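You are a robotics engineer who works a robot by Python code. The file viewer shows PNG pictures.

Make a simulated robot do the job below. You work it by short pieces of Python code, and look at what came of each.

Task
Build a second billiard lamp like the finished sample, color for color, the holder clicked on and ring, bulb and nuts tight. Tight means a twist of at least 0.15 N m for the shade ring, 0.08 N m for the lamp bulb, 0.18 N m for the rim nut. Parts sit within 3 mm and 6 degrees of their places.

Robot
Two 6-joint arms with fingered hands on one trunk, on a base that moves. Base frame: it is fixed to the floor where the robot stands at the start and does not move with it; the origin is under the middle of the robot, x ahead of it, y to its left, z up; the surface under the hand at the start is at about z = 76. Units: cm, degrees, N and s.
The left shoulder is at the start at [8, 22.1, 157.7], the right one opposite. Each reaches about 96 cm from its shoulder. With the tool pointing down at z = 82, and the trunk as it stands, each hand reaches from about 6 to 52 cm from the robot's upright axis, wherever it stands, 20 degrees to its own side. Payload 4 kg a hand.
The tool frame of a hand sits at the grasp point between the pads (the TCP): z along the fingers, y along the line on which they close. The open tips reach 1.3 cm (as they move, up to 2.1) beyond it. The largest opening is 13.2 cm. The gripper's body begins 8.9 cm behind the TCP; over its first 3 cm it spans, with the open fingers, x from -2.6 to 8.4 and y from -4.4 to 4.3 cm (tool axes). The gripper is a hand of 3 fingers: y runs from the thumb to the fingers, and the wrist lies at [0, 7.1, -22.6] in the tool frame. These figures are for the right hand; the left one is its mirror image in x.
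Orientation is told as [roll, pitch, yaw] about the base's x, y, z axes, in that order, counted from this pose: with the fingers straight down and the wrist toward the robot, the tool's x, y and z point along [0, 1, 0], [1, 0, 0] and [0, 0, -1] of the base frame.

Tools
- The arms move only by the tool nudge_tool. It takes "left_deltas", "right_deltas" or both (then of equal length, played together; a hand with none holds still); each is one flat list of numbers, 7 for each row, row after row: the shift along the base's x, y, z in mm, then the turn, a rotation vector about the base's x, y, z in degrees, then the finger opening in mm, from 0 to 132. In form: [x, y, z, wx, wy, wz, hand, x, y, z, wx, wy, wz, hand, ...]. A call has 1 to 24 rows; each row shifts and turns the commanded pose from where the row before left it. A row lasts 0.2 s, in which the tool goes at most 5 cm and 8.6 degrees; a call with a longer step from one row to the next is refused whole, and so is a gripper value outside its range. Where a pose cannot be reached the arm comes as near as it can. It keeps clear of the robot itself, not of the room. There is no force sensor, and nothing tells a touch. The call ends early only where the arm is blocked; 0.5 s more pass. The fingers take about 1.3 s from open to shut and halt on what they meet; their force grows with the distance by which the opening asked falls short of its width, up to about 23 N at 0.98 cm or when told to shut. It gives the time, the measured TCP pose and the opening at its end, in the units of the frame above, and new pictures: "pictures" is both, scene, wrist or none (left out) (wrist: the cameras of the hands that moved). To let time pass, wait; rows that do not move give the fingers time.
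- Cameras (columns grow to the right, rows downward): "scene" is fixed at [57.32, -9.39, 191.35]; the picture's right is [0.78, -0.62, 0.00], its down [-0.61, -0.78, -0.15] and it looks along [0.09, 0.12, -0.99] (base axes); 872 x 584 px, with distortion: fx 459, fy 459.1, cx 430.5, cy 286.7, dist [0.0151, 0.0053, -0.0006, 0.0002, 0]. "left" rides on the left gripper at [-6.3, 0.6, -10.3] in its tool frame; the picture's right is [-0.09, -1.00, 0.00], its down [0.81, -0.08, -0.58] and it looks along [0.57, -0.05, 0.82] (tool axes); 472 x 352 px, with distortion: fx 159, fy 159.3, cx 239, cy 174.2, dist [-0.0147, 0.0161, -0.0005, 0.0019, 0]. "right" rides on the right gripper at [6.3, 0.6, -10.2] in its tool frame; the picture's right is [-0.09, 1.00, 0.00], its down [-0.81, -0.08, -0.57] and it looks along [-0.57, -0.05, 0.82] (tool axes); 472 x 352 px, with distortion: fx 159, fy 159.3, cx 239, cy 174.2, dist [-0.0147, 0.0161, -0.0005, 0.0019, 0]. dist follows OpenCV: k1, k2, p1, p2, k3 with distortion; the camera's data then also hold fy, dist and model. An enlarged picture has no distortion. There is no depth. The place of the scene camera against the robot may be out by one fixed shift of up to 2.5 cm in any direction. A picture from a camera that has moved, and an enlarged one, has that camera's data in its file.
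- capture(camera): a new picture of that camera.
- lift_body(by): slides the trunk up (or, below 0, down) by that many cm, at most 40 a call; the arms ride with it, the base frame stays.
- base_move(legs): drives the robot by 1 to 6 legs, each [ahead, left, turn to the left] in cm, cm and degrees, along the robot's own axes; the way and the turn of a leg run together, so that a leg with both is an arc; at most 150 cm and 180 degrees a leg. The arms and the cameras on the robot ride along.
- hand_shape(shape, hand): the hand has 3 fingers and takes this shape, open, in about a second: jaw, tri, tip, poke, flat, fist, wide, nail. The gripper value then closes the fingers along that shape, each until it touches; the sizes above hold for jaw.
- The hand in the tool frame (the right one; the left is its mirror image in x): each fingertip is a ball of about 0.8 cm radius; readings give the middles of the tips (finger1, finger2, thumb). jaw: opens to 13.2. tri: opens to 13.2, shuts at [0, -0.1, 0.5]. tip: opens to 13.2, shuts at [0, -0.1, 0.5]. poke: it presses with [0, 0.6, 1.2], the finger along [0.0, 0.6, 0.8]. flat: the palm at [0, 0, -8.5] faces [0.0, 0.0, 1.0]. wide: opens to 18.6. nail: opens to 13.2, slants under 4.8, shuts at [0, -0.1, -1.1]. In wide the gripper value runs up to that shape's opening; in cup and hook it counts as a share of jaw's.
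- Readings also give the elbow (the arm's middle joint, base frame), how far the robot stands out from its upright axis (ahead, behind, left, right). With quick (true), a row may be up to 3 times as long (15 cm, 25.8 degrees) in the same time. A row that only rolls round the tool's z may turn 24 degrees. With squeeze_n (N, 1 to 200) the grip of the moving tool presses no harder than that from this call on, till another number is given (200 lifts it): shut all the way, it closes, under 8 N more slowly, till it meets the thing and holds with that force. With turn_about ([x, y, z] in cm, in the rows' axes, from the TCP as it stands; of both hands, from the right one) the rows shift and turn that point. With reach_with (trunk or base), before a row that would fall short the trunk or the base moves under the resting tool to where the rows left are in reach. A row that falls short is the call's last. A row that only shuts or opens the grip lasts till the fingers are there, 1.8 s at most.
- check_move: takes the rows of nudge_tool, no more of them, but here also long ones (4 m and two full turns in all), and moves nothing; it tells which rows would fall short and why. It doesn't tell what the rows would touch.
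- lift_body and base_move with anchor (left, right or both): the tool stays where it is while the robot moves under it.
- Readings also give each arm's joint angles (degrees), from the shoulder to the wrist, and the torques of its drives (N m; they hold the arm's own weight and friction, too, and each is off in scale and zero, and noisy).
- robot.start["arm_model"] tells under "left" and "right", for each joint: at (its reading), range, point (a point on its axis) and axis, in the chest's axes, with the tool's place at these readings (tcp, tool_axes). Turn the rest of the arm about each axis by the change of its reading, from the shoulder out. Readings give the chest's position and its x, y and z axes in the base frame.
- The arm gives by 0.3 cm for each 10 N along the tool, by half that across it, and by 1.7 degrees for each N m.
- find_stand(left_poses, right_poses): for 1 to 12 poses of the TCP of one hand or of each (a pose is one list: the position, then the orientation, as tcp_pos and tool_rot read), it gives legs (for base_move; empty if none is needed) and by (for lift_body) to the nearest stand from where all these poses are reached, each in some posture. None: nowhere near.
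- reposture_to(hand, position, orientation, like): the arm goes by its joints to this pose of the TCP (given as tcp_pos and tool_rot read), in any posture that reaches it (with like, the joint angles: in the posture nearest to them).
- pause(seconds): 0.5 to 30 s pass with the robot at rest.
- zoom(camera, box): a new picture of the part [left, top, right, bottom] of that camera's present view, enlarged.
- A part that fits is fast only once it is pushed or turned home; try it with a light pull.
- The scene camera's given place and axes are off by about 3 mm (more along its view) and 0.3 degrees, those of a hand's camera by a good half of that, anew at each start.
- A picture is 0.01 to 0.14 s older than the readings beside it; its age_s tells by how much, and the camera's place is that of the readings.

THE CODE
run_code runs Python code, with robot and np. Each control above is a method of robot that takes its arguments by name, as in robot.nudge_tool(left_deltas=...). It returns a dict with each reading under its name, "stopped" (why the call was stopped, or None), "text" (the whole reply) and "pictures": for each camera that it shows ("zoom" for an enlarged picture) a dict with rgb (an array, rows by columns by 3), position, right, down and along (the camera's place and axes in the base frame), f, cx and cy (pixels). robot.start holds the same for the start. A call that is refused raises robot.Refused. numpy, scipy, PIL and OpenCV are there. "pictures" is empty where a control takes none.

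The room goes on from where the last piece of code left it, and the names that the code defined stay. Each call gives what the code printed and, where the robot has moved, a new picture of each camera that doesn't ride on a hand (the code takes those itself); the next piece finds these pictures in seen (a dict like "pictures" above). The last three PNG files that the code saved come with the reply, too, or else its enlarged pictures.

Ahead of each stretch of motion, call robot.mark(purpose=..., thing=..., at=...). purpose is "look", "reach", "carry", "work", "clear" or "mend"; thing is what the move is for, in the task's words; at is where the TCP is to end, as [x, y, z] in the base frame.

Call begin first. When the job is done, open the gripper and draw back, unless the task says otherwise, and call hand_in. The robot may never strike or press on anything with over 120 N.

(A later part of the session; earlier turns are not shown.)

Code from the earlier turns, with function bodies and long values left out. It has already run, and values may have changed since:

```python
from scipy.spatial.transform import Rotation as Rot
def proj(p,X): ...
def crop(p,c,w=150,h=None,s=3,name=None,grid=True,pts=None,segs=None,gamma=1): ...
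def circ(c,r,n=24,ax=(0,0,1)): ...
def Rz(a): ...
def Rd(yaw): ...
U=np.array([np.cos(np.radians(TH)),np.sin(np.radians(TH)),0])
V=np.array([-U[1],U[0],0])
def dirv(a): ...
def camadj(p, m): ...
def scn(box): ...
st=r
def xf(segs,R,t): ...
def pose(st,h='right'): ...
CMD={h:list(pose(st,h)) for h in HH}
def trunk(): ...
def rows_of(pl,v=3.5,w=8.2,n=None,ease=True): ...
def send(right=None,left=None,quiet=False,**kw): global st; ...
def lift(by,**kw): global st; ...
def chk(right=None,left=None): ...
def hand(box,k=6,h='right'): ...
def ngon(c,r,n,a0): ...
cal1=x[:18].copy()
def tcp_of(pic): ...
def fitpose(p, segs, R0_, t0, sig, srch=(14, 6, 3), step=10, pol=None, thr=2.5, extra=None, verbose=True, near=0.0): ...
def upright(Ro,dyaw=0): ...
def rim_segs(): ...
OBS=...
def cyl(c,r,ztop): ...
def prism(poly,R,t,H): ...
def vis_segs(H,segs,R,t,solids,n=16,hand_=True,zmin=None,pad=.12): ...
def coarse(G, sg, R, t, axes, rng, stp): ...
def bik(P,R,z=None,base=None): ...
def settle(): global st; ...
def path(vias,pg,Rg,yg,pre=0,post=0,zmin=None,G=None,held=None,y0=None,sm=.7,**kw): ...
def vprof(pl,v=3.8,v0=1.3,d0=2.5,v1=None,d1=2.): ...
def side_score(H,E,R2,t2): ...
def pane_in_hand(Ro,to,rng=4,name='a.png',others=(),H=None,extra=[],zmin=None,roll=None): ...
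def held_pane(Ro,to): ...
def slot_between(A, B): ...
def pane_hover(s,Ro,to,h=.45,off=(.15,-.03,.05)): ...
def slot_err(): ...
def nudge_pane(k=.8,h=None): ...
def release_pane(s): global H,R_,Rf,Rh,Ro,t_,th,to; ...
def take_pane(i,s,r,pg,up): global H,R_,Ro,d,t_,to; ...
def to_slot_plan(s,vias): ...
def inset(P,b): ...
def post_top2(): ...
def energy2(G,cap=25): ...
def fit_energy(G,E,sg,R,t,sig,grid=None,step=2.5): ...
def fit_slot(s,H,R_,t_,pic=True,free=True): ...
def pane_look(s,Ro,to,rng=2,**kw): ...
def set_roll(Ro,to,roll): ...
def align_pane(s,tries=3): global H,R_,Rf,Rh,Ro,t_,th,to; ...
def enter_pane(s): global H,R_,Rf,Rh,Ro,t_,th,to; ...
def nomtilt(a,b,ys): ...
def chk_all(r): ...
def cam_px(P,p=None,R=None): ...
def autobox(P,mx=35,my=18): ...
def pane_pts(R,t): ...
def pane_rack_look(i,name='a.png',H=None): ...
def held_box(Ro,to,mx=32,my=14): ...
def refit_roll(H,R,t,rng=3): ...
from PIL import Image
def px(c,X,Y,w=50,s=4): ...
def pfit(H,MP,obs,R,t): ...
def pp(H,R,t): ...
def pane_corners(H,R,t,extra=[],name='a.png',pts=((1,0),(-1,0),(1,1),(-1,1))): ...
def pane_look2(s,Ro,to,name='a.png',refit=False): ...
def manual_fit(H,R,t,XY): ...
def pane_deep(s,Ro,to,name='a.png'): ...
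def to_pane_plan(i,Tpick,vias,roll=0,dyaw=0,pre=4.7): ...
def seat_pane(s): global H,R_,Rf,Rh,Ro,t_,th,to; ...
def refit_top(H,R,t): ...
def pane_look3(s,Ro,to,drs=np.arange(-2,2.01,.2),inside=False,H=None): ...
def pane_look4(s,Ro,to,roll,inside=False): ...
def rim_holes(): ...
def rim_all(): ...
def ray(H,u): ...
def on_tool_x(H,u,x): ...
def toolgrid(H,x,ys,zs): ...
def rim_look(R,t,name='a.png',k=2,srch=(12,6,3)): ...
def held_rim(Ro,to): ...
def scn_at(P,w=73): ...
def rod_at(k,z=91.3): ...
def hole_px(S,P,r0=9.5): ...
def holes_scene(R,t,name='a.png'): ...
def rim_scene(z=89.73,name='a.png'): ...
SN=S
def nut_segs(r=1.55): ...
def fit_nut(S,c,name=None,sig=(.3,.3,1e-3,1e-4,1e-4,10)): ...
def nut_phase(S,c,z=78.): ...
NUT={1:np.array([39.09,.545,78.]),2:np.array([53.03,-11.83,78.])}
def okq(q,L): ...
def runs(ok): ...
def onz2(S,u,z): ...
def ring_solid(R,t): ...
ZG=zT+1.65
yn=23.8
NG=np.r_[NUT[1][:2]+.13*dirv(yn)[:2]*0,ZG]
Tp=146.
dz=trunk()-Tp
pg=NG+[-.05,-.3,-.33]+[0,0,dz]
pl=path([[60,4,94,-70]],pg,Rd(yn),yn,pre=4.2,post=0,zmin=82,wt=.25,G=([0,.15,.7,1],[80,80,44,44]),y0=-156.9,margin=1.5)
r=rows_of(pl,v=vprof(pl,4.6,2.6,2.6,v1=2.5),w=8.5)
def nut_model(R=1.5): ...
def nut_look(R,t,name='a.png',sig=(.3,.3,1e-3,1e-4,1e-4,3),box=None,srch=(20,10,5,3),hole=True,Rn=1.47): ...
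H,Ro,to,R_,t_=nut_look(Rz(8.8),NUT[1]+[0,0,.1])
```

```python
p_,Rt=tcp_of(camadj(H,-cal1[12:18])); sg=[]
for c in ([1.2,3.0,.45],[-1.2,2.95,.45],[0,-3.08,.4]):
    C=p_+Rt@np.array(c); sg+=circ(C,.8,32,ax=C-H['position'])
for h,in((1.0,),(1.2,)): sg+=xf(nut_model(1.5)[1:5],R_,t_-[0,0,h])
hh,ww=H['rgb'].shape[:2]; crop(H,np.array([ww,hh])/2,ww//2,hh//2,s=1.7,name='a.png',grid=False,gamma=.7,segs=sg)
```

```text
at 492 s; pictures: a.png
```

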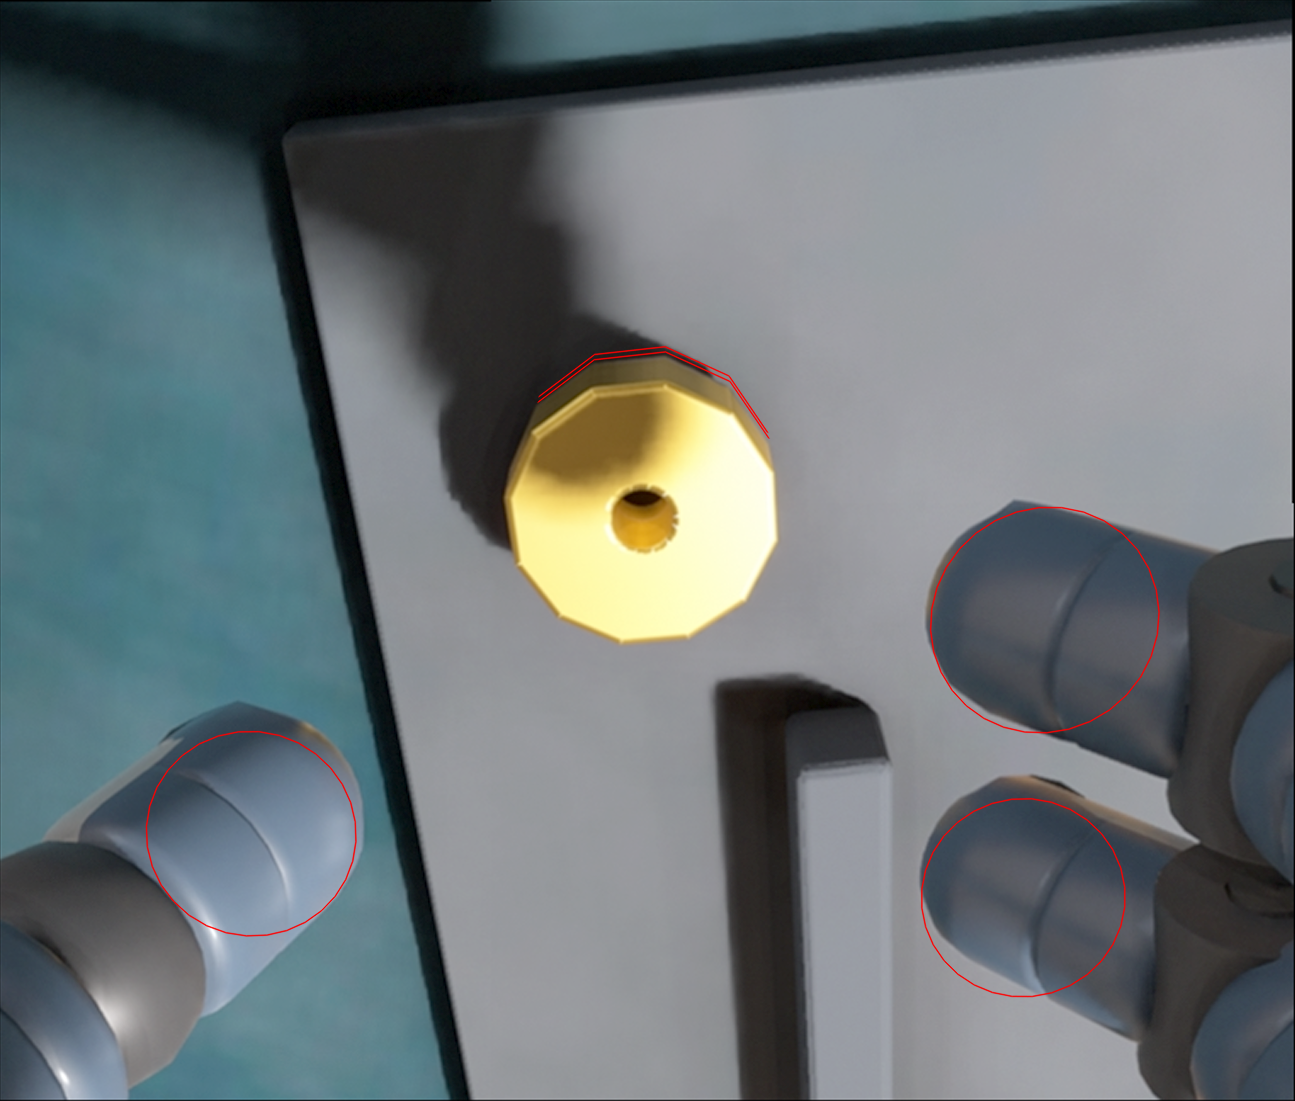

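```python
def nut_edges(h,R=1.5): return nut_model(R)+[(a-[0,0,h],b-[0,0,h]) for a,b in nut_model(R)]
def nut_solid(R,t,h,Rn=1.5):
    f=prism([Rn*dirv(30*k)[:2] for k in range(12)],R,t,0.); 
    return lambda P:np.maximum(f(P),-((P-t)@R)[:,2]-h)
# size against height from the two cameras
for z in(77.7,77.85,78.0):
    u=proj(SN,NUT[1][None])[0]; cS=onz2(SN,u,z); u2=proj(H,t_[None])[0]; cH=onz2(H,u2,z)
    print(z,cS[:2],cH[:2],'R scene',nut_phase(SN,cS,z)[0].round(3),'R hand',nut_phase(H,cH,z)[0].round(3))
# tray height under the hand camera: tray corner/edges
c=proj(H,t_[None])[0]; crop(H,c,100,110,s=5,name='a.png',grid=True,gamma=.7)
```

```text
77.7 [39.037  0.577] [39.229  0.391] R scene 1.454 R hand 1.473
77.85 [39.061  0.563] [39.21   0.444] R scene 1.452 R hand 1.461
78.0 [39.086  0.549] [39.192  0.498] R scene 1.45 R hand 1.448
at 492 s; pictures: a.png
```

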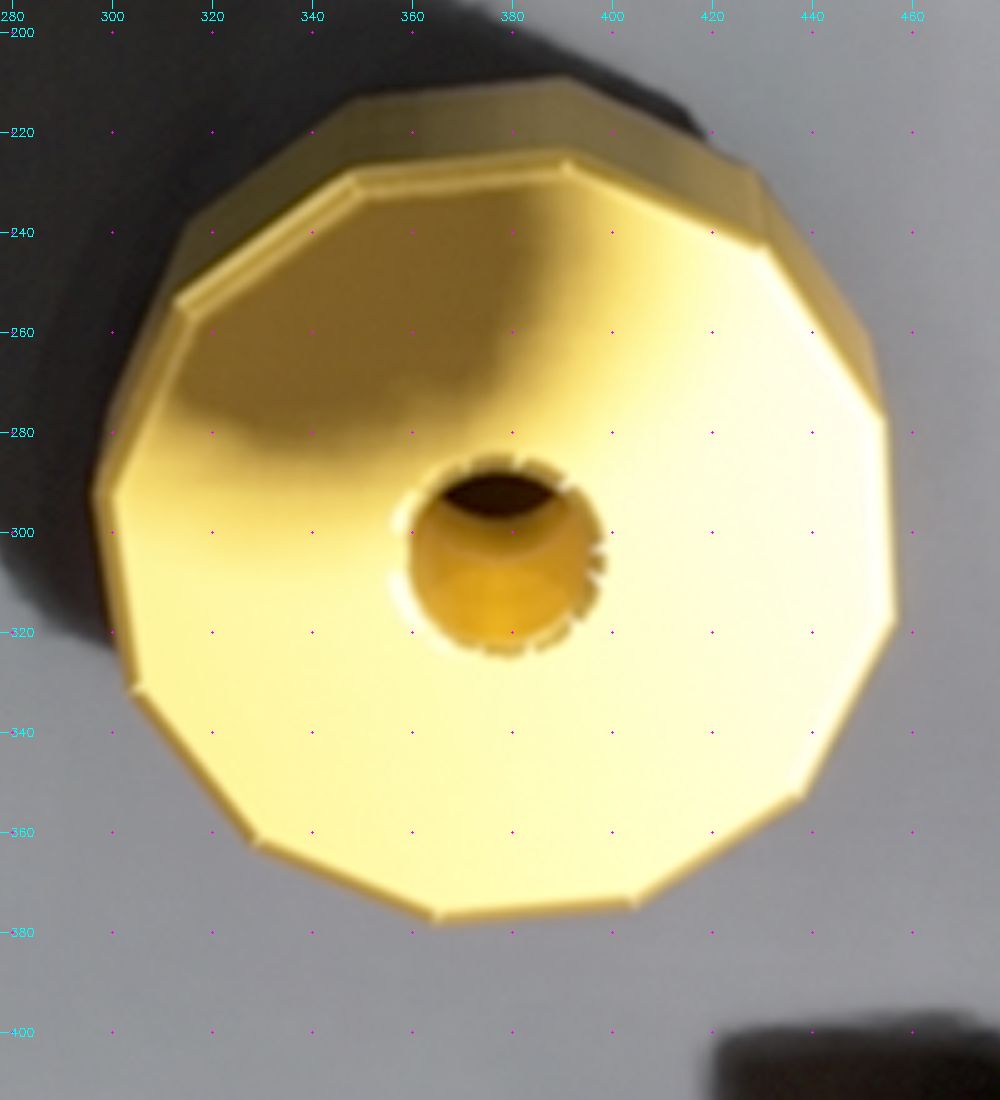

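```python
ft0=np.array(st['right_fingertips']); lift(-6.45); print(st['right_fingertips'])
H,Ro,to,R_,t_=nut_look(R_,t_-[0,0,.1],sig=(.3,.3,.3,1e-4,1e-4,3),box=[165,110,320,240])
```

```text
t 493.5 right [39.06  0.66 78.25] [-0.1, 0.0, 23.6] w 4.42 | dev [0.02  0.415 0.43 ] [-0.093 -0.04  -0.197] | trunk 145.69 q [  49.1   27.2   46.8  -35.2  -47.6 -120. ] tq [-1.61 16.02  5.81  0.1   0.27  0.18]
[[1.29, 3.01, 0.43], [-1.17, 2.89, 0.46], [0.07, -3.08, 0.38]]
 fit [-0.089  0.053  0.145  0.    -0.    -0.572] sd [0.003 0.008 0.014 0.    0.    0.58 ] n 187 med 0.65 inl 0.76
nut [39.083  0.574 78.145] yaw 8.8 in tool [-0.006 -0.059  0.264] axis in tool [-0.005  0.002 -1.   ] tcp [39.134  0.604 78.409]
at 493 s; pictures: scene, a.png
```

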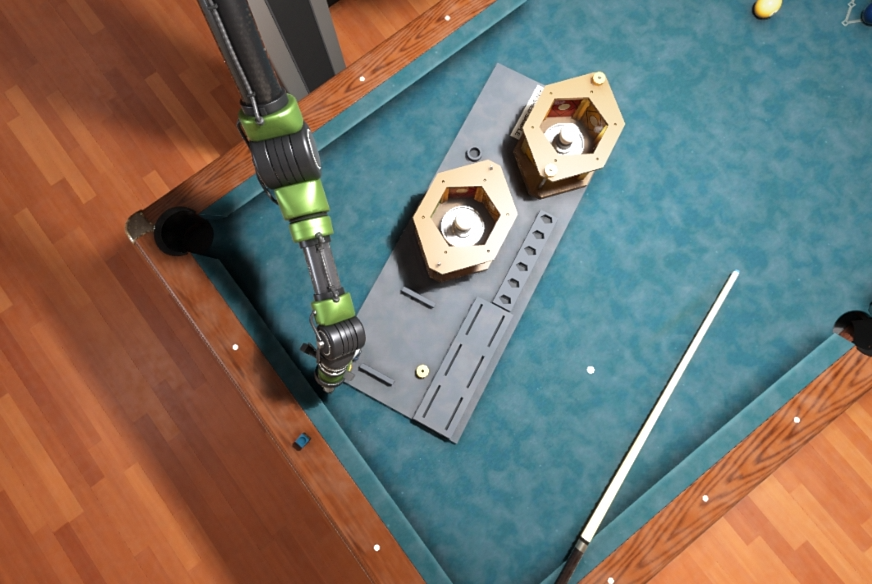

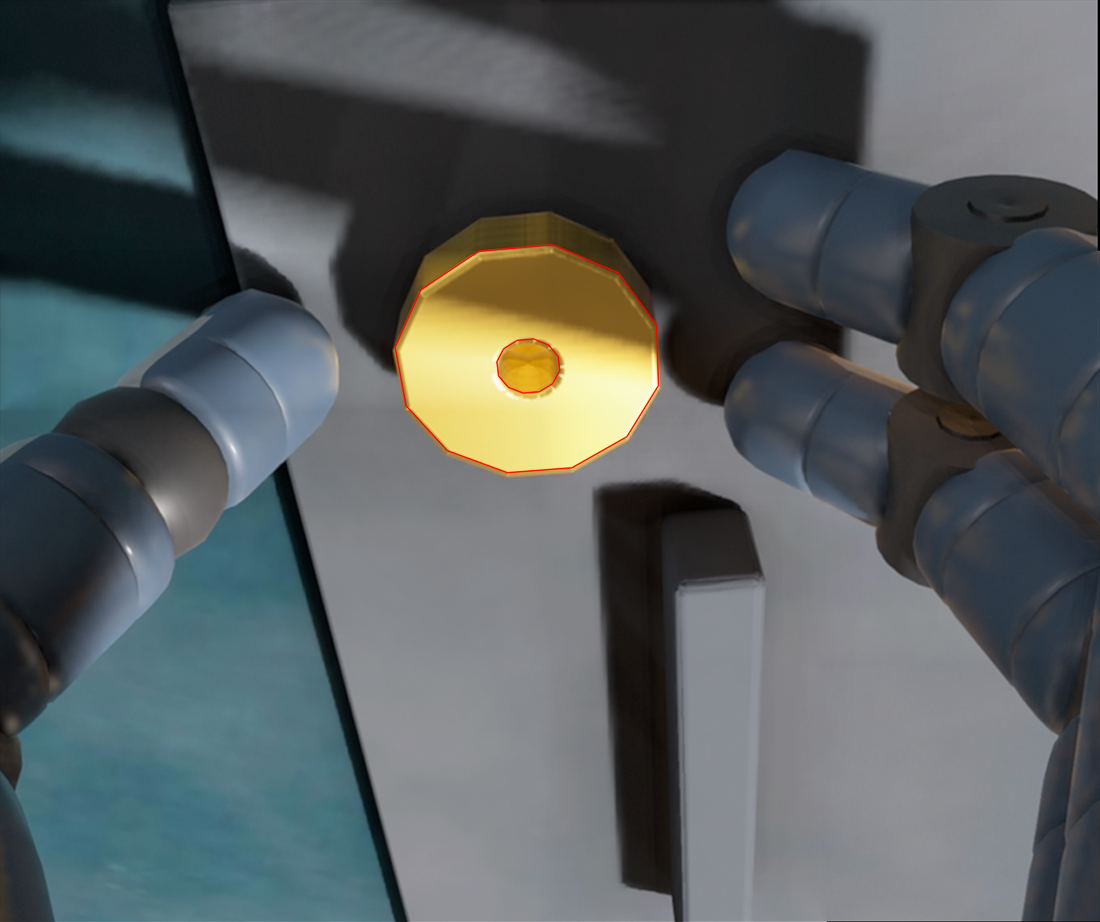

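```python
c=proj(H,t_[None])[0]; sg=[]
for h in(.8,1.0,1.2): sg+=xf(nut_model(1.48)[2:4],R_,t_-[0,0,h])
a=crop(H,c-[0,25],130,135,s=4,grid=True,gamma=.6,segs=sg,name='a.png')
```

```text
at 493 s; pictures: a.png
```

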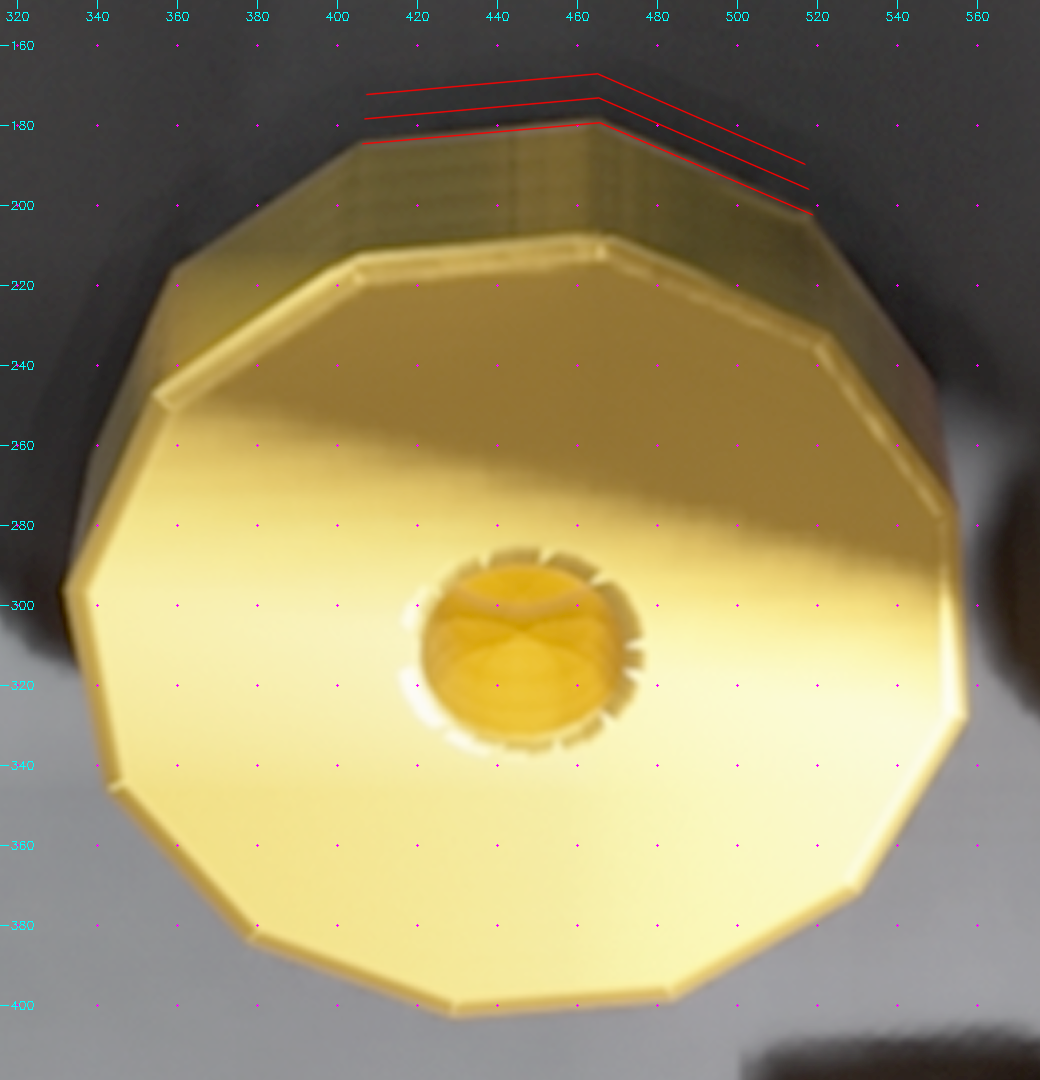

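```python
send([[0,0,-1.5,0,0,0,38],[0,0,0,0,0,0,28],[0,0,0,0,0,0,0]],squeeze_n=10)
print(st['right_fingertips'])
H,Ro,to,R_,t_=nut_look(R_,t_,sig=(.3,.3,.3,1e-4,1e-4,3),box=[185,125,300,215],name='b.png')
del OBS['nut1']; robot.mark(purpose='carry',thing='rim nut',at=[float(x) for x in rod_at('B',91.4)])
lift(158.6-trunk()); print(st['right_fingertips'])
H,Ro,to,R_,t_=nut_look(CMD['right'][1]@Ro,pose(st,'right')[0]+CMD['right'][1]@to,sig=(.3,.3,.3,3,3,3),box=[185,125,300,215])
```

```text
t 494.8 right [39.26  0.58 78.23] [-0.1, -0.1, 23.6] w 2.92 | dev [0.22  0.335 0.56 ] [-0.053 -0.132 -0.197] | trunk 145.69 q [  49.1   27.3   46.3  -35.2  -47.4 -119.8] tq [-0.83 15.23  6.37  0.09  0.23  0.07]
[[1.26, 2.04, 0.34], [-1.21, 1.99, 0.42], [-0.01, -1.82, 0.28]]
 fit [ 0.447  0.143 -0.04   0.    -0.    -2.512] sd [0.003 0.007 0.012 0.    0.    0.567] n 153 med 0.31 inl 0.84
nut [39.503  0.784 78.105] yaw 6.3 in tool [-0.001  0.248  0.105] axis in tool [-0.005  0.002 -1.   ] tcp [39.276  0.685 78.209]
t 497.0 right [39.17  0.54 90.82] [-0.1, 0.0, 23.6] w 2.42 | dev [0.13  0.295 0.24 ] [-0.093 -0.04  -0.197] | trunk 158.65 q [  49.2   27.3   46.   -35.5  -47.1 -119.6] tq [-1.91 16.98  7.69  0.1   0.09  0.04]
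[[1.23, 1.89, 0.53], [-1.18, 1.82, 0.49], [0.04, -1.77, 0.34]]
 fit [-0.07   0.092  0.124 -0.071 -3.062  0.877] sd [0.004 0.014 0.024 0.384 0.514 0.702] n 145 med 0.66 inl 0.85
nut [39.317  0.723 90.84 ] yaw 7.1 in tool [0.014 0.207 0.184] axis in tool [ 0.011 -0.049 -0.999] tcp [39.133  0.626 91.024]
at 497 s; pictures: scene, b.png, a.png
```

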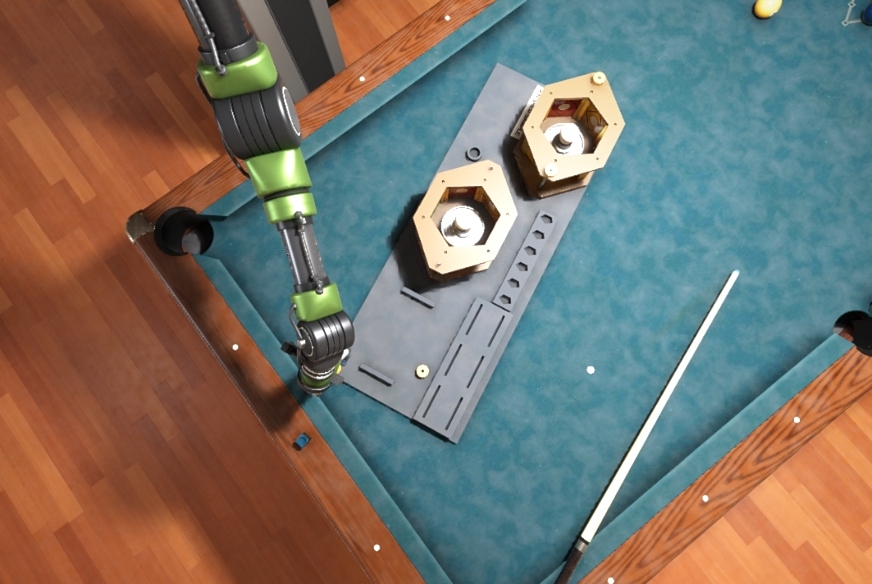

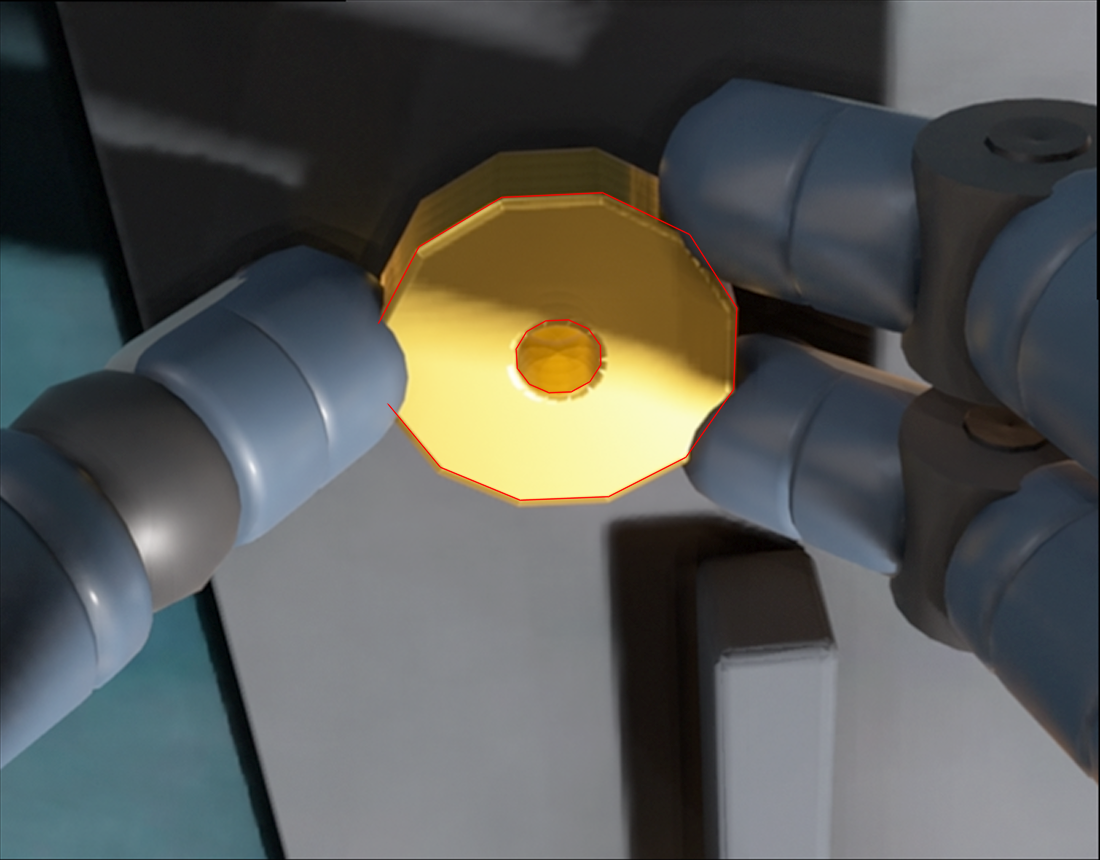

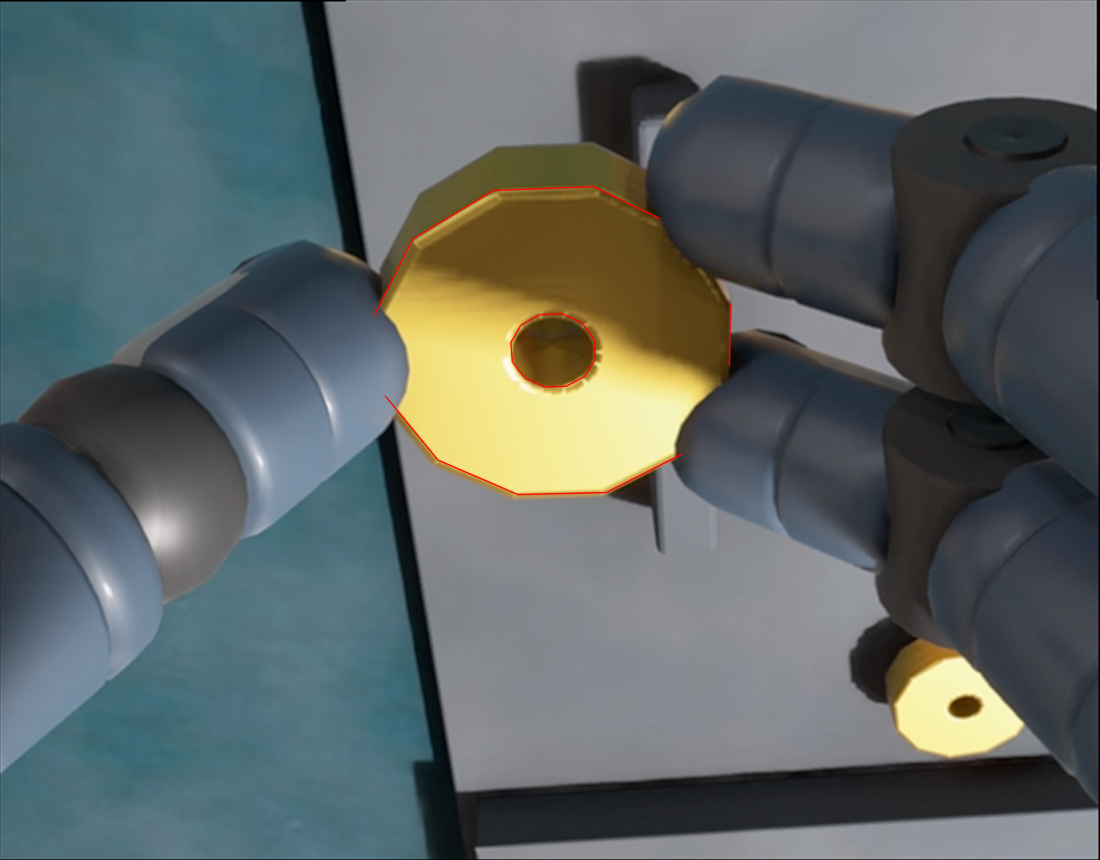

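```python
S=scn([392,152,542,282]); 
for zfree in(1e-3,.3):
    Rm,tm=fitpose(S,rim_segs(),Rz(23.55),np.array([82.286,9.453,89.75]),[.3,.3,zfree,1e-4,1e-4,1.],srch=(8,4,2),step=5); print(tm,Rot.from_matrix(Rm).as_rotvec(degrees=True))
Rm,tm=fitpose(S,rim_segs(),Rz(23.55),np.array([82.286,9.453,89.75]),[.3,.3,1e-3,1e-4,1e-4,1.],srch=(8,4,2),step=5)
RODR={k:Rm.T@(rod_at(k)-tm) for k in 'AB'}; print(RODR)
ims=[]
for i,c in enumerate(rim_holes()):
    P=tm+Rm@c; S2=scn_at(P); ims.append(crop(S2,proj(S2,P[None])[0],25,25,s=5,grid=False,segs=circ(P,.3 if i<6 else .355)+(circ(np.r_[rod_at('AB'[i-6])[:2],89.75],.3) if i>5 else [])))
Image.fromarray(np.vstack([np.hstack(ims[:4]),np.hstack(ims[4:])])).save('b.png')
hh,ww=S['rgb'].shape[:2]; crop(S,np.array([ww,hh])/2,ww//2,hh//2,s=1.2,name='a.png',grid=False,segs=xf(rim_segs(),Rm,tm))
```

```text
fit [ 0.046 -0.01   0.     0.    -0.    -0.084] sd [0.005 0.005 0.001 0.    0.    0.089] n 306 med 0.43 inl 0.99
[82.332  9.462 89.75 ] [ 0.    -0.    23.466]
 fit [-0.017 -0.026  0.196 -0.     0.    -0.09 ] sd [0.011 0.005 0.032 0.    0.    0.065] n 306 med 0.16 inl 1.00
[82.281  9.423 89.946] [-0.    0.   23.46]
 fit [ 0.046 -0.01   0.     0.    -0.    -0.084] sd [0.005 0.005 0.001 0.    0.    0.089] n 306 med 0.43 inl 0.99
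{'A': array([12.565,  0.029,  1.55 ]), 'B': array([-12.656,  -0.008,   1.55 ])}
at 497 s; pictures: b.png, a.png
```

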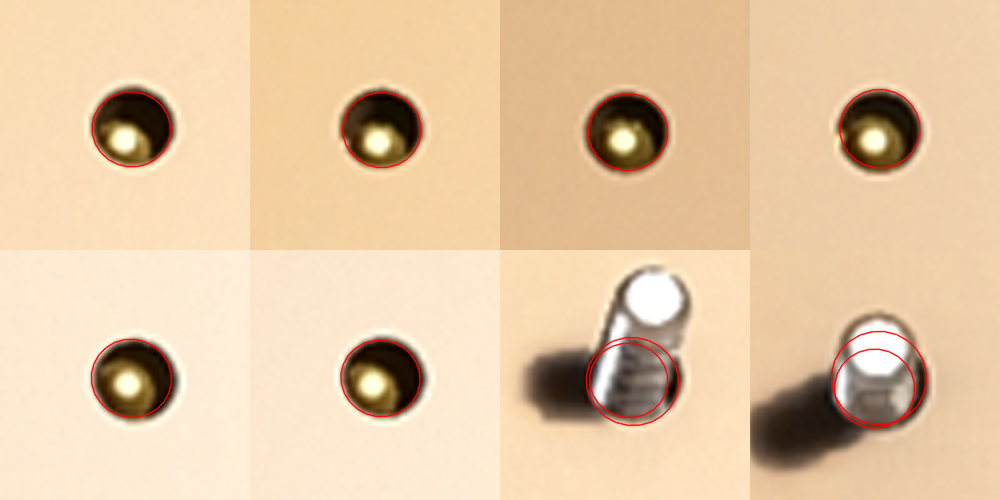

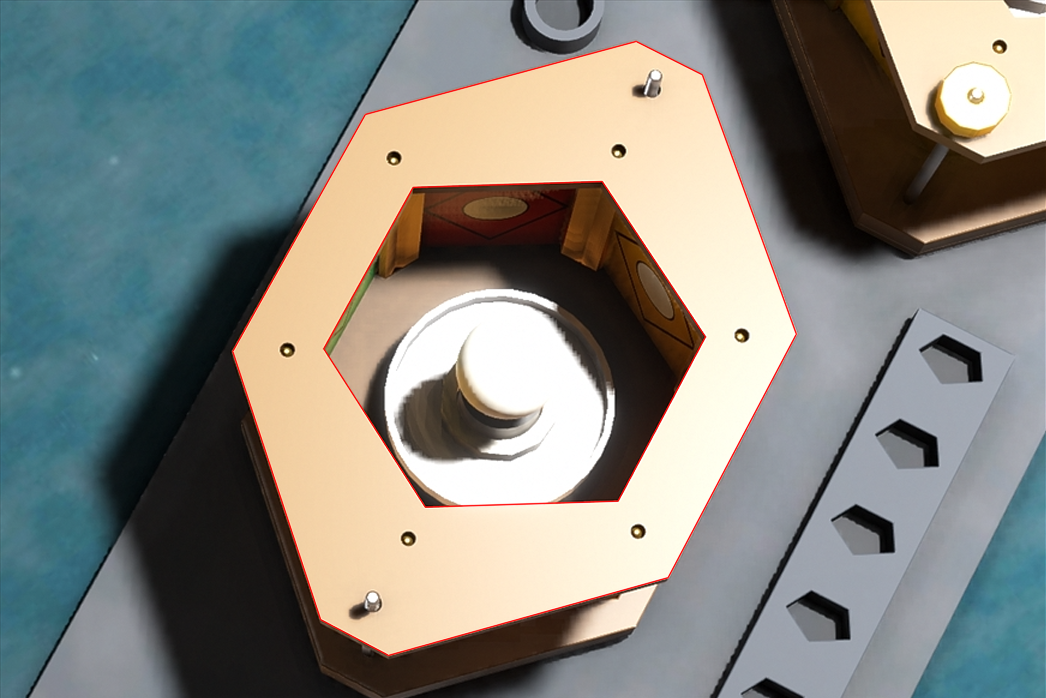

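```python
RODR={'A':np.array([12.545,.03,1.6]),'B':np.array([-12.61,.01,1.6])}
# nut in the hand: tilt 2.2 deg about x
ax=np.array([0,-.038,-1.]); ax/=np.linalg.norm(ax); Ro=Rot.align_vectors([ax],[Ro[:,2]])[0].as_matrix()@Ro; to=np.array([.005,.21,.16])
def nut_goal(Ro,to,c,yaw):
    R0=Rd(yaw); Rn=R0@Ro; D=upright(Rn)@Rn.T; R=D@R0; return c-R@to,R
def held_nut(Ro,to): return np.array([[*(to+Ro@[*(1.05*dirv(a)[:2]),-.45]),.45] for a in range(0,360,45)]+[[*(to+Ro@[0,0,-.9]),.45]])
yg=76.; pg,Rg=nut_goal(Ro,to,np.r_[rod_at('B')[:2],91.35+1.35+.4],yg); pg=pg+[-.08,-.3,-.3]; print(pg,bik(pg[None],Rg[None]))
pl=path([[56,2,94,45]],pg,Rg,yg,post=1.,held=held_nut(Ro,to),wt=1.,margin=1.,y0=23.8)
r=rows_of(pl,v=vprof(pl,3.4,3.,v1=1.)); print(len(r)); chk(r); print(np.round(r,1))
```

```text
[70.601  3.916 92.968] (array([[  16.768,    3.117,   83.221,  -19.538,  -47.894, -150.067]]), array([58.692]))
right out of reach 0 tilt 0 qmin [  17.    3.   44.  -36.  -50. -151.] qmax [  49.   28.   85.  -19.  -46. -118.] jump 0.4
clear {'rodB': (1.1, 0.94, 25)}
right out of reach 0 tilt 0 qmin [  17.    3.   44.  -36.  -50. -150.] qmax [  49.   28.   85.  -19.  -46. -118.] jump 0.4
clear {'rodB': (0.41, 0.99, 'held')}
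13
every row is in reach
[[15.6  1.8  1.7 -0.1  0.1  2.6  0. ]
 [30.6  3.6  3.3 -0.1  0.2  5.1  0. ]
 [32.   3.7  3.4 -0.1  0.2  5.3  0. ]
 [32.   3.7  3.4 -0.1  0.2  5.3  0. ]
 [32.   3.7  3.4 -0.2  0.2  5.3  0. ]
 [32.   3.7  3.4 -0.2  0.1  5.3  0. ]
 [32.   3.7  3.4 -0.2  0.1  5.3  0. ]
 [32.   3.7  3.4 -0.2  0.1  5.3  0. ]
 [32.   3.7  3.4 -0.2  0.1  5.3  0. ]
 [27.4  3.2  2.9 -0.2  0.1  4.5  0. ]
 [11.9  1.4  0.5 -0.1  0.   2.   0. ]
 [ 5.2  0.6 -4.9 -0.   0.   0.9  0. ]
 [ 0.7  0.1 -3.7 -0.   0.   0.1  0. ]]
at 497 s; pictures: scene
```

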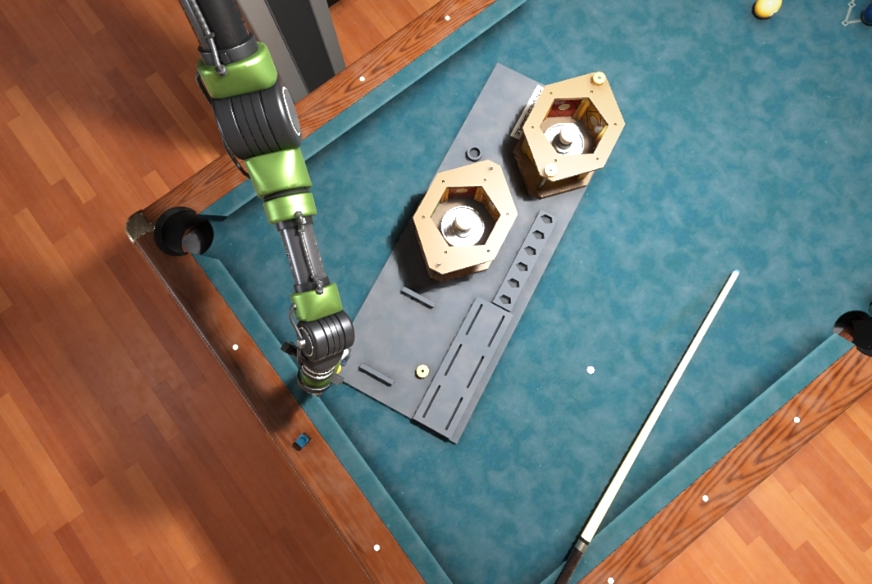

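```python
send(r); settle()
def nut_rod_look(k,Ro,to,name='a.png',free=False,nutfit=True):
    H=hand([95,40,395,262],k=4); p_,Rt=tcp_of(camadj(H,-cal1[12:18])); R,t=Rt@Ro,p_+Rt@to
    if nutfit:
        Hn=hand([185,120,300,215],k=6); sg=vis_segs(Hn,nut_model(1.47)+circ([0,0,0],.35,12),R,t,[],n=4,pad=.1)
        R,t=fitpose(Hn,sg,R,t,(.3,.3,.3,3 if free else 1e-4,3 if free else 1e-4,5),srch=(12,6,3),step=3,verbose=False); p2,R2=tcp_of(camadj(Hn,-cal1[12:18])); Ro,to=R2.T@R,R2.T@(t-p2); R,t=Rt@Ro,p_+Rt@to
    ns=nut_solid(R,t,.9); sgr=vis_segs(H,rim_segs()+sum([circ(c,.3,8) for c in rim_holes()[:6]],[]),Rm,tm,[ns],pad=.3,n=24)
    Rr,tr=fitpose(H,sgr,Rm,tm,[.4,.4,.3,.3,.3,.6],srch=(30,15,6,3),step=6)
    rod=tr+Rr@RODR[k]; e=t-R[:,2]*1.3-rod
    print('nut in tool',to,'axis',R[:,2],'| rim',tr,'| nut foot - rod tip',e)
    hh,ww=H['rgb'].shape[:2]; crop(H,np.array([ww,hh])/2,ww//2,hh//2,s=1.05,name=name,grid=False,gamma=.9,segs=xf(sgr,Rr,tr)+xf(nut_model(1.47),R,t)+circ(rod,.2)+circ(rod-Rr[:,2]*1.6,.355))
    return H,Ro,to,R,t,rod,e
H,Ro,to,R_,t_,rod,e=nut_rod_look('B',Ro,to)
```

```text
t 500.7 right [70.67  4.25 93.3 ] [0.0, 2.0, 75.8] w 2.41 | dev [0.069 0.334 0.332] [ 0.173 -0.042 -0.19 ] | trunk 158.58 q [  17.     2.8   84.1  -19.4  -48.5 -150.2] tq [-0.71 10.74  8.71  0.28  0.46  0.08]
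 fit [ 0.001 -0.043  0.109 -0.031  0.032 -0.029] sd [0.006 0.005 0.009 0.06  0.078 0.058] n 182 med 0.35 inl 0.99
nut in tool [-0.172  0.206  0.44 ] axis [-0.003 -0.003  1.   ] | rim [82.35   9.422 89.859] | nut foot - rod tip [ 0.112 -0.053  0.206]
at 501 s; pictures: scene, a.png
```

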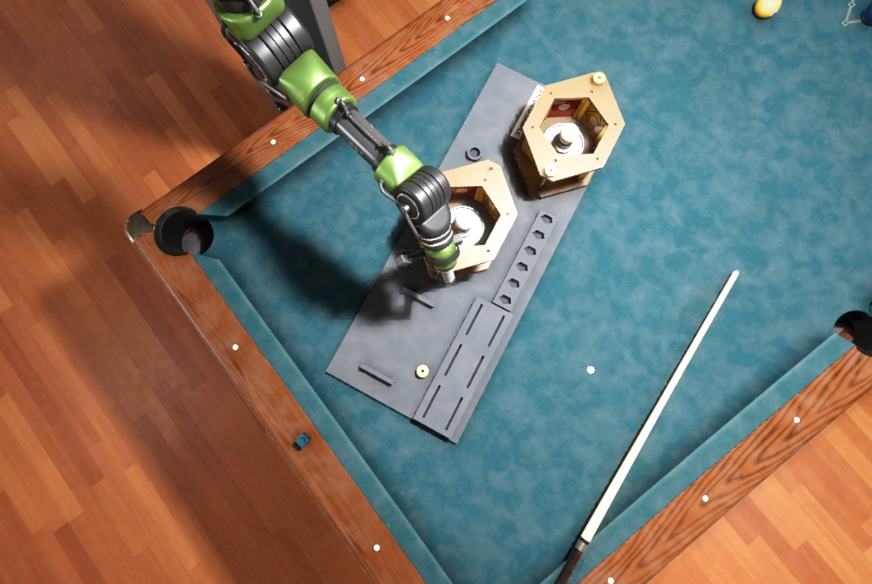

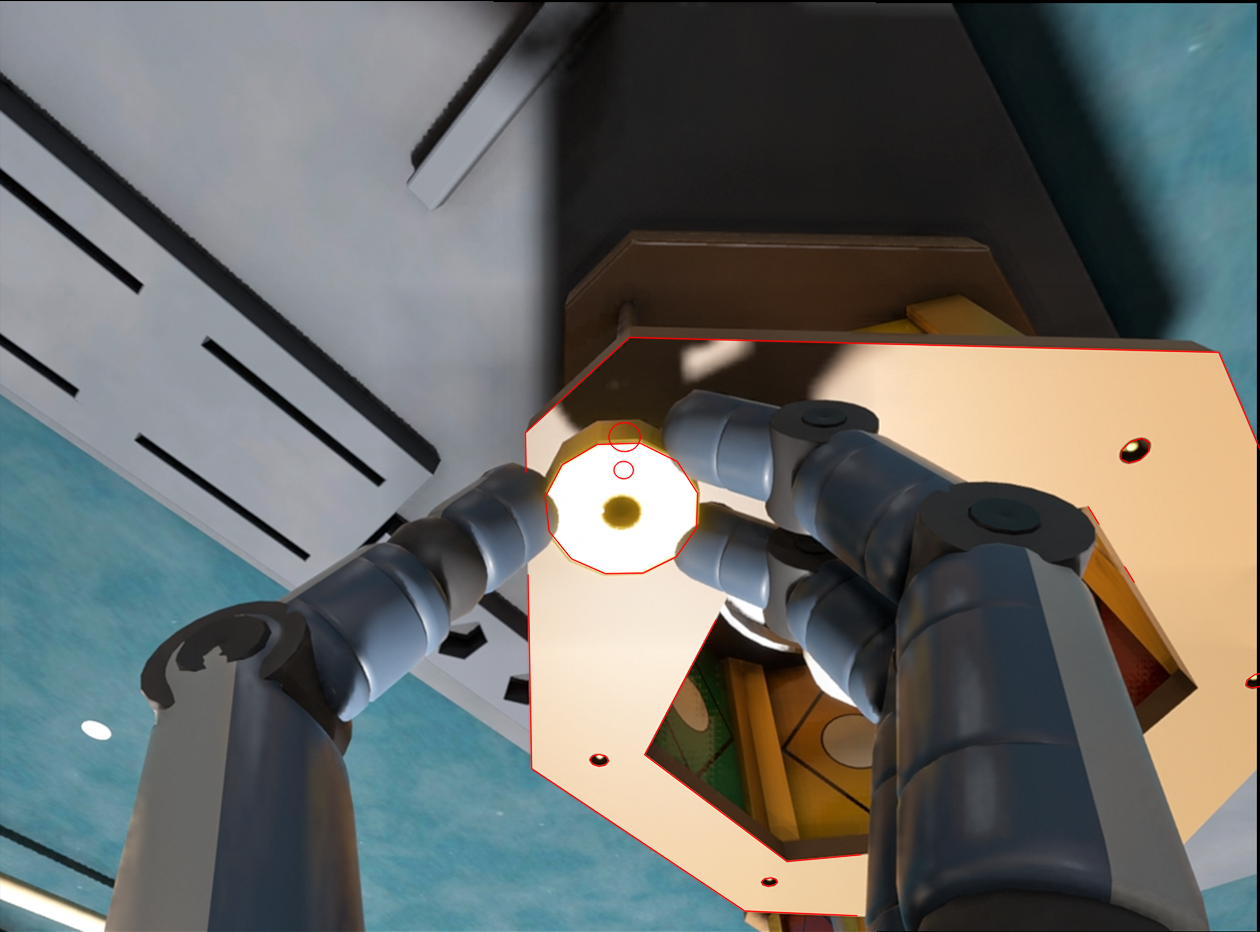

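```python
def nut_rod_look(k,Ro,to,name='a.png',zt=None):
    H=hand([95,40,395,262],k=4); p_,Rt=tcp_of(camadj(H,-cal1[12:18]))
    Hn=hand([185,120,300,215],k=6); p2,R2=tcp_of(camadj(Hn,-cal1[12:18])); R,t=R2@Ro,p2+R2@to
    sg=vis_segs(Hn,nut_model(1.47)+circ([0,0,0],.35,12),R,t,[],n=4,pad=.1)
    R,t=fitpose(Hn,sg,R,t,(.3,.3,.3,1e-4,1e-4,5),srch=(12,6,3),step=3,verbose=False); Ro,tf=R2.T@R,R2.T@(t-p2)
    o=R2.T@(np.array(Hn['position'])-p2); zt=to[2] if zt is None else zt; to=o+(tf-o)*(zt-o[2])/(tf[2]-o[2]); R,t=Rt@Ro,p_+Rt@to
    ns=nut_solid(R,t,.9); sgr=vis_segs(H,rim_segs()+sum([circ(c,.3,8) for c in rim_holes()[:6]],[]),Rm,tm,[ns],pad=.3,n=24)
    Rr,tr=fitpose(H,sgr,Rm,tm,[.4,.4,.3,.3,.3,.6],srch=(30,15,6,3),step=6)
    rod=tr+Rr@RODR[k]; e=t-R[:,2]*1.3-rod
    print('nut in tool',to,'(free',tf,') axis',R[:,2],'| rim',tr,'| nut foot - rod tip',e)
    c=proj(Hn,t[None])[0]; hh,ww=H['rgb'].shape[:2]
    a=crop(H,proj(H,t[None])[0],300,230,s=1.3,grid=False,gamma=.9,segs=xf(sgr,Rr,tr)+circ(rod,.2)+circ(rod-Rr[:,2]*1.6,.355))
    b=crop(Hn,c-[0,15],130,149.5,s=2,grid=False,gamma=1,segs=xf(nut_model(1.47),R,t)+xf(nut_model(1.48)[:],R,t-R[:,2]*.8)*0)
    n=min(len(a),len(b)); Image.fromarray(np.hstack([a[:n],b[:n]])).save(name)
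    return H,Ro,to,R,t,rod,e
H,Ro,to,R_,t_,rod,e=nut_rod_look('B',Ro,to,zt=.16)
```

```text
fit [ 0.    -0.043  0.11  -0.022  0.024 -0.028] sd [0.006 0.005 0.009 0.059 0.077 0.058] n 183 med 0.36 inl 0.98
nut in tool [-0.005  0.218  0.16 ] (free [-0.17   0.21   0.438] ) axis [-0.004 -0.003  1.   ] | rim [82.349  9.422 89.86 ] | nut foot - rod tip [-0.045  0.01   0.485]
at 501 s; pictures: a.png
```

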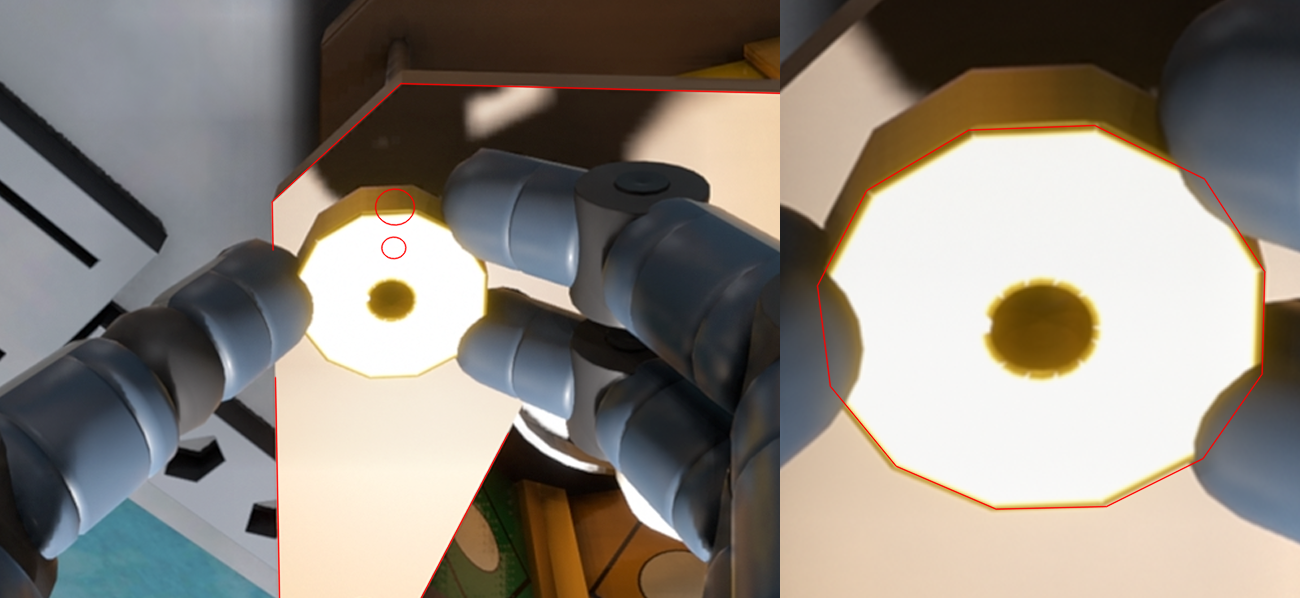

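```python
send([[.3,0,-3.5,0,0,0,0],[0,0,-2.5,0,0,0,0],[0,0,-2,0,0,0,0],[0,0,-1.5,0,0,0,0]])
print(st['right_fingertips'])
H,Ro,to,R_,t_,rod,e=nut_rod_look('B',Ro,to,zt=.16)
```

```text
t 502.2 right [70.71  4.33 92.42] [0.1, 2.1, 75.8] w 2.41 | dev [0.079 0.414 0.402] [ 0.101  0.08  -0.193] | trunk 158.58 q [  17.     3.    82.3  -19.9  -47.  -149.5] tq [-1.16 11.06  7.86  0.03  0.54  0.1 ]
[[1.23, 1.89, 0.53], [-1.18, 1.82, 0.49], [0.04, -1.77, 0.34]]
 fit [ 0.025 -0.194 -0.215 -1.018  0.047 -0.028] sd [0.008 0.005 0.012 0.078 0.127 0.075] n 172 med 0.36 inl 0.92
nut in tool [-0.006  0.214  0.16 ] (free [-0.177  0.206  0.447] ) axis [-0.003 -0.002  1.   ] | rim [82.432  9.294 89.535] | nut foot - rod tip [-0.125  0.09  -0.225]
at 502 s; pictures: scene, a.png
```

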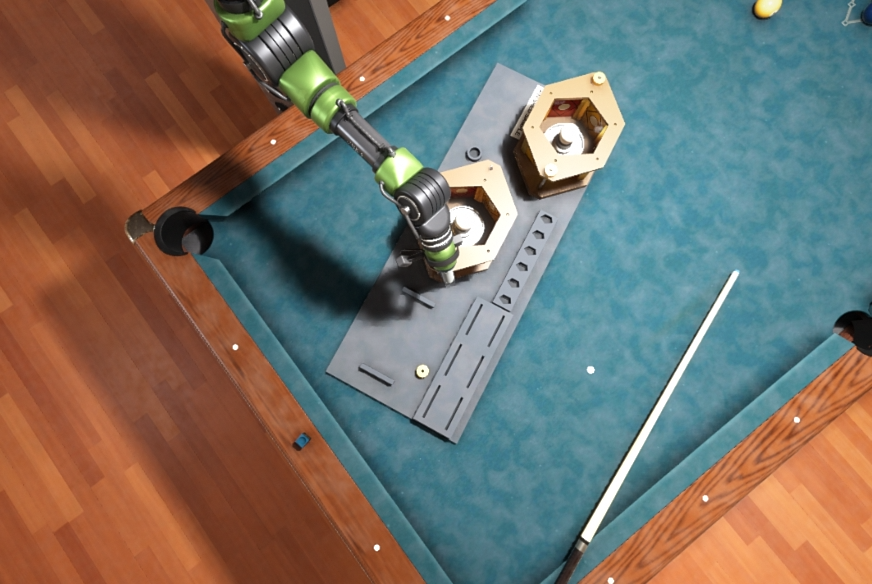

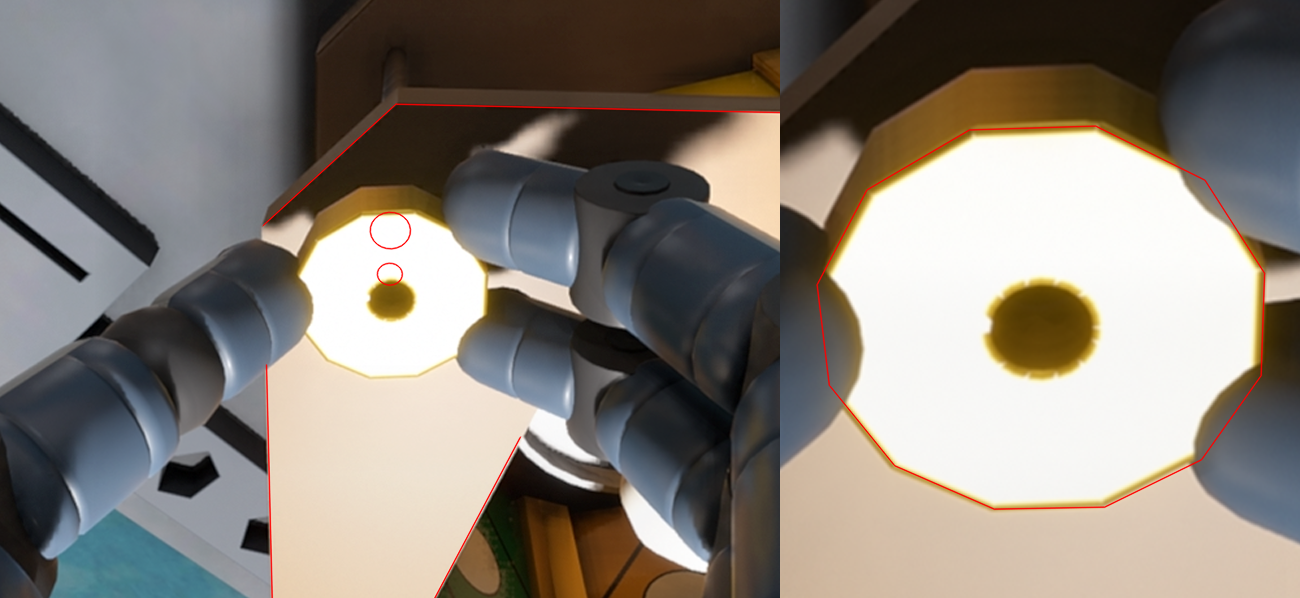

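```python
def rim_in(H,solids=(),R0=None,t0=None,verbose=True):
    R0=Rm if R0 is None else R0; t0=tm+[0,0,.1] if t0 is None else t0
    sgr=vis_segs(H,rim_segs(),R0,t0,list(solids),pad=.45,n=24)
    t=coarse(H,sgr,R0,t0,[U,V],(.35,.35),.035)
    R,t=fitpose(H,sgr,R0,t,[.2,.2,.15,1e-4,1e-4,.4],srch=(10,5,3),step=6,verbose=False)
    R,t=fitpose(H,sgr,R,t,[.2,.2,.15,.15,.15,.4],srch=(4,2.5),step=6,verbose=verbose); return R,t,sgr
Rr,tr,sgr=rim_in(H,[nut_solid(R_,t_,.9)]); rod=tr+Rr@RODR['B']; print(tr,t_-R_[:,2]*1.3-rod)
hh,ww=H['rgb'].shape[:2]; crop(H,np.array([ww,hh])/2,ww//2,hh//2,s=1.05,name='a.png',grid=False,gamma=.9,segs=xf(sgr,Rr,tr)+circ(rod,.2))
```

```text
fit [ 0.006 -0.008 -0.05  -0.295  0.338 -0.11 ] sd [0.011 0.01  0.028 0.139 0.12  0.078] n 138 med 0.29 inl 1.00
[82.346  9.335 89.711] [-0.051  0.054 -0.465]
at 502 s; pictures: a.png
```

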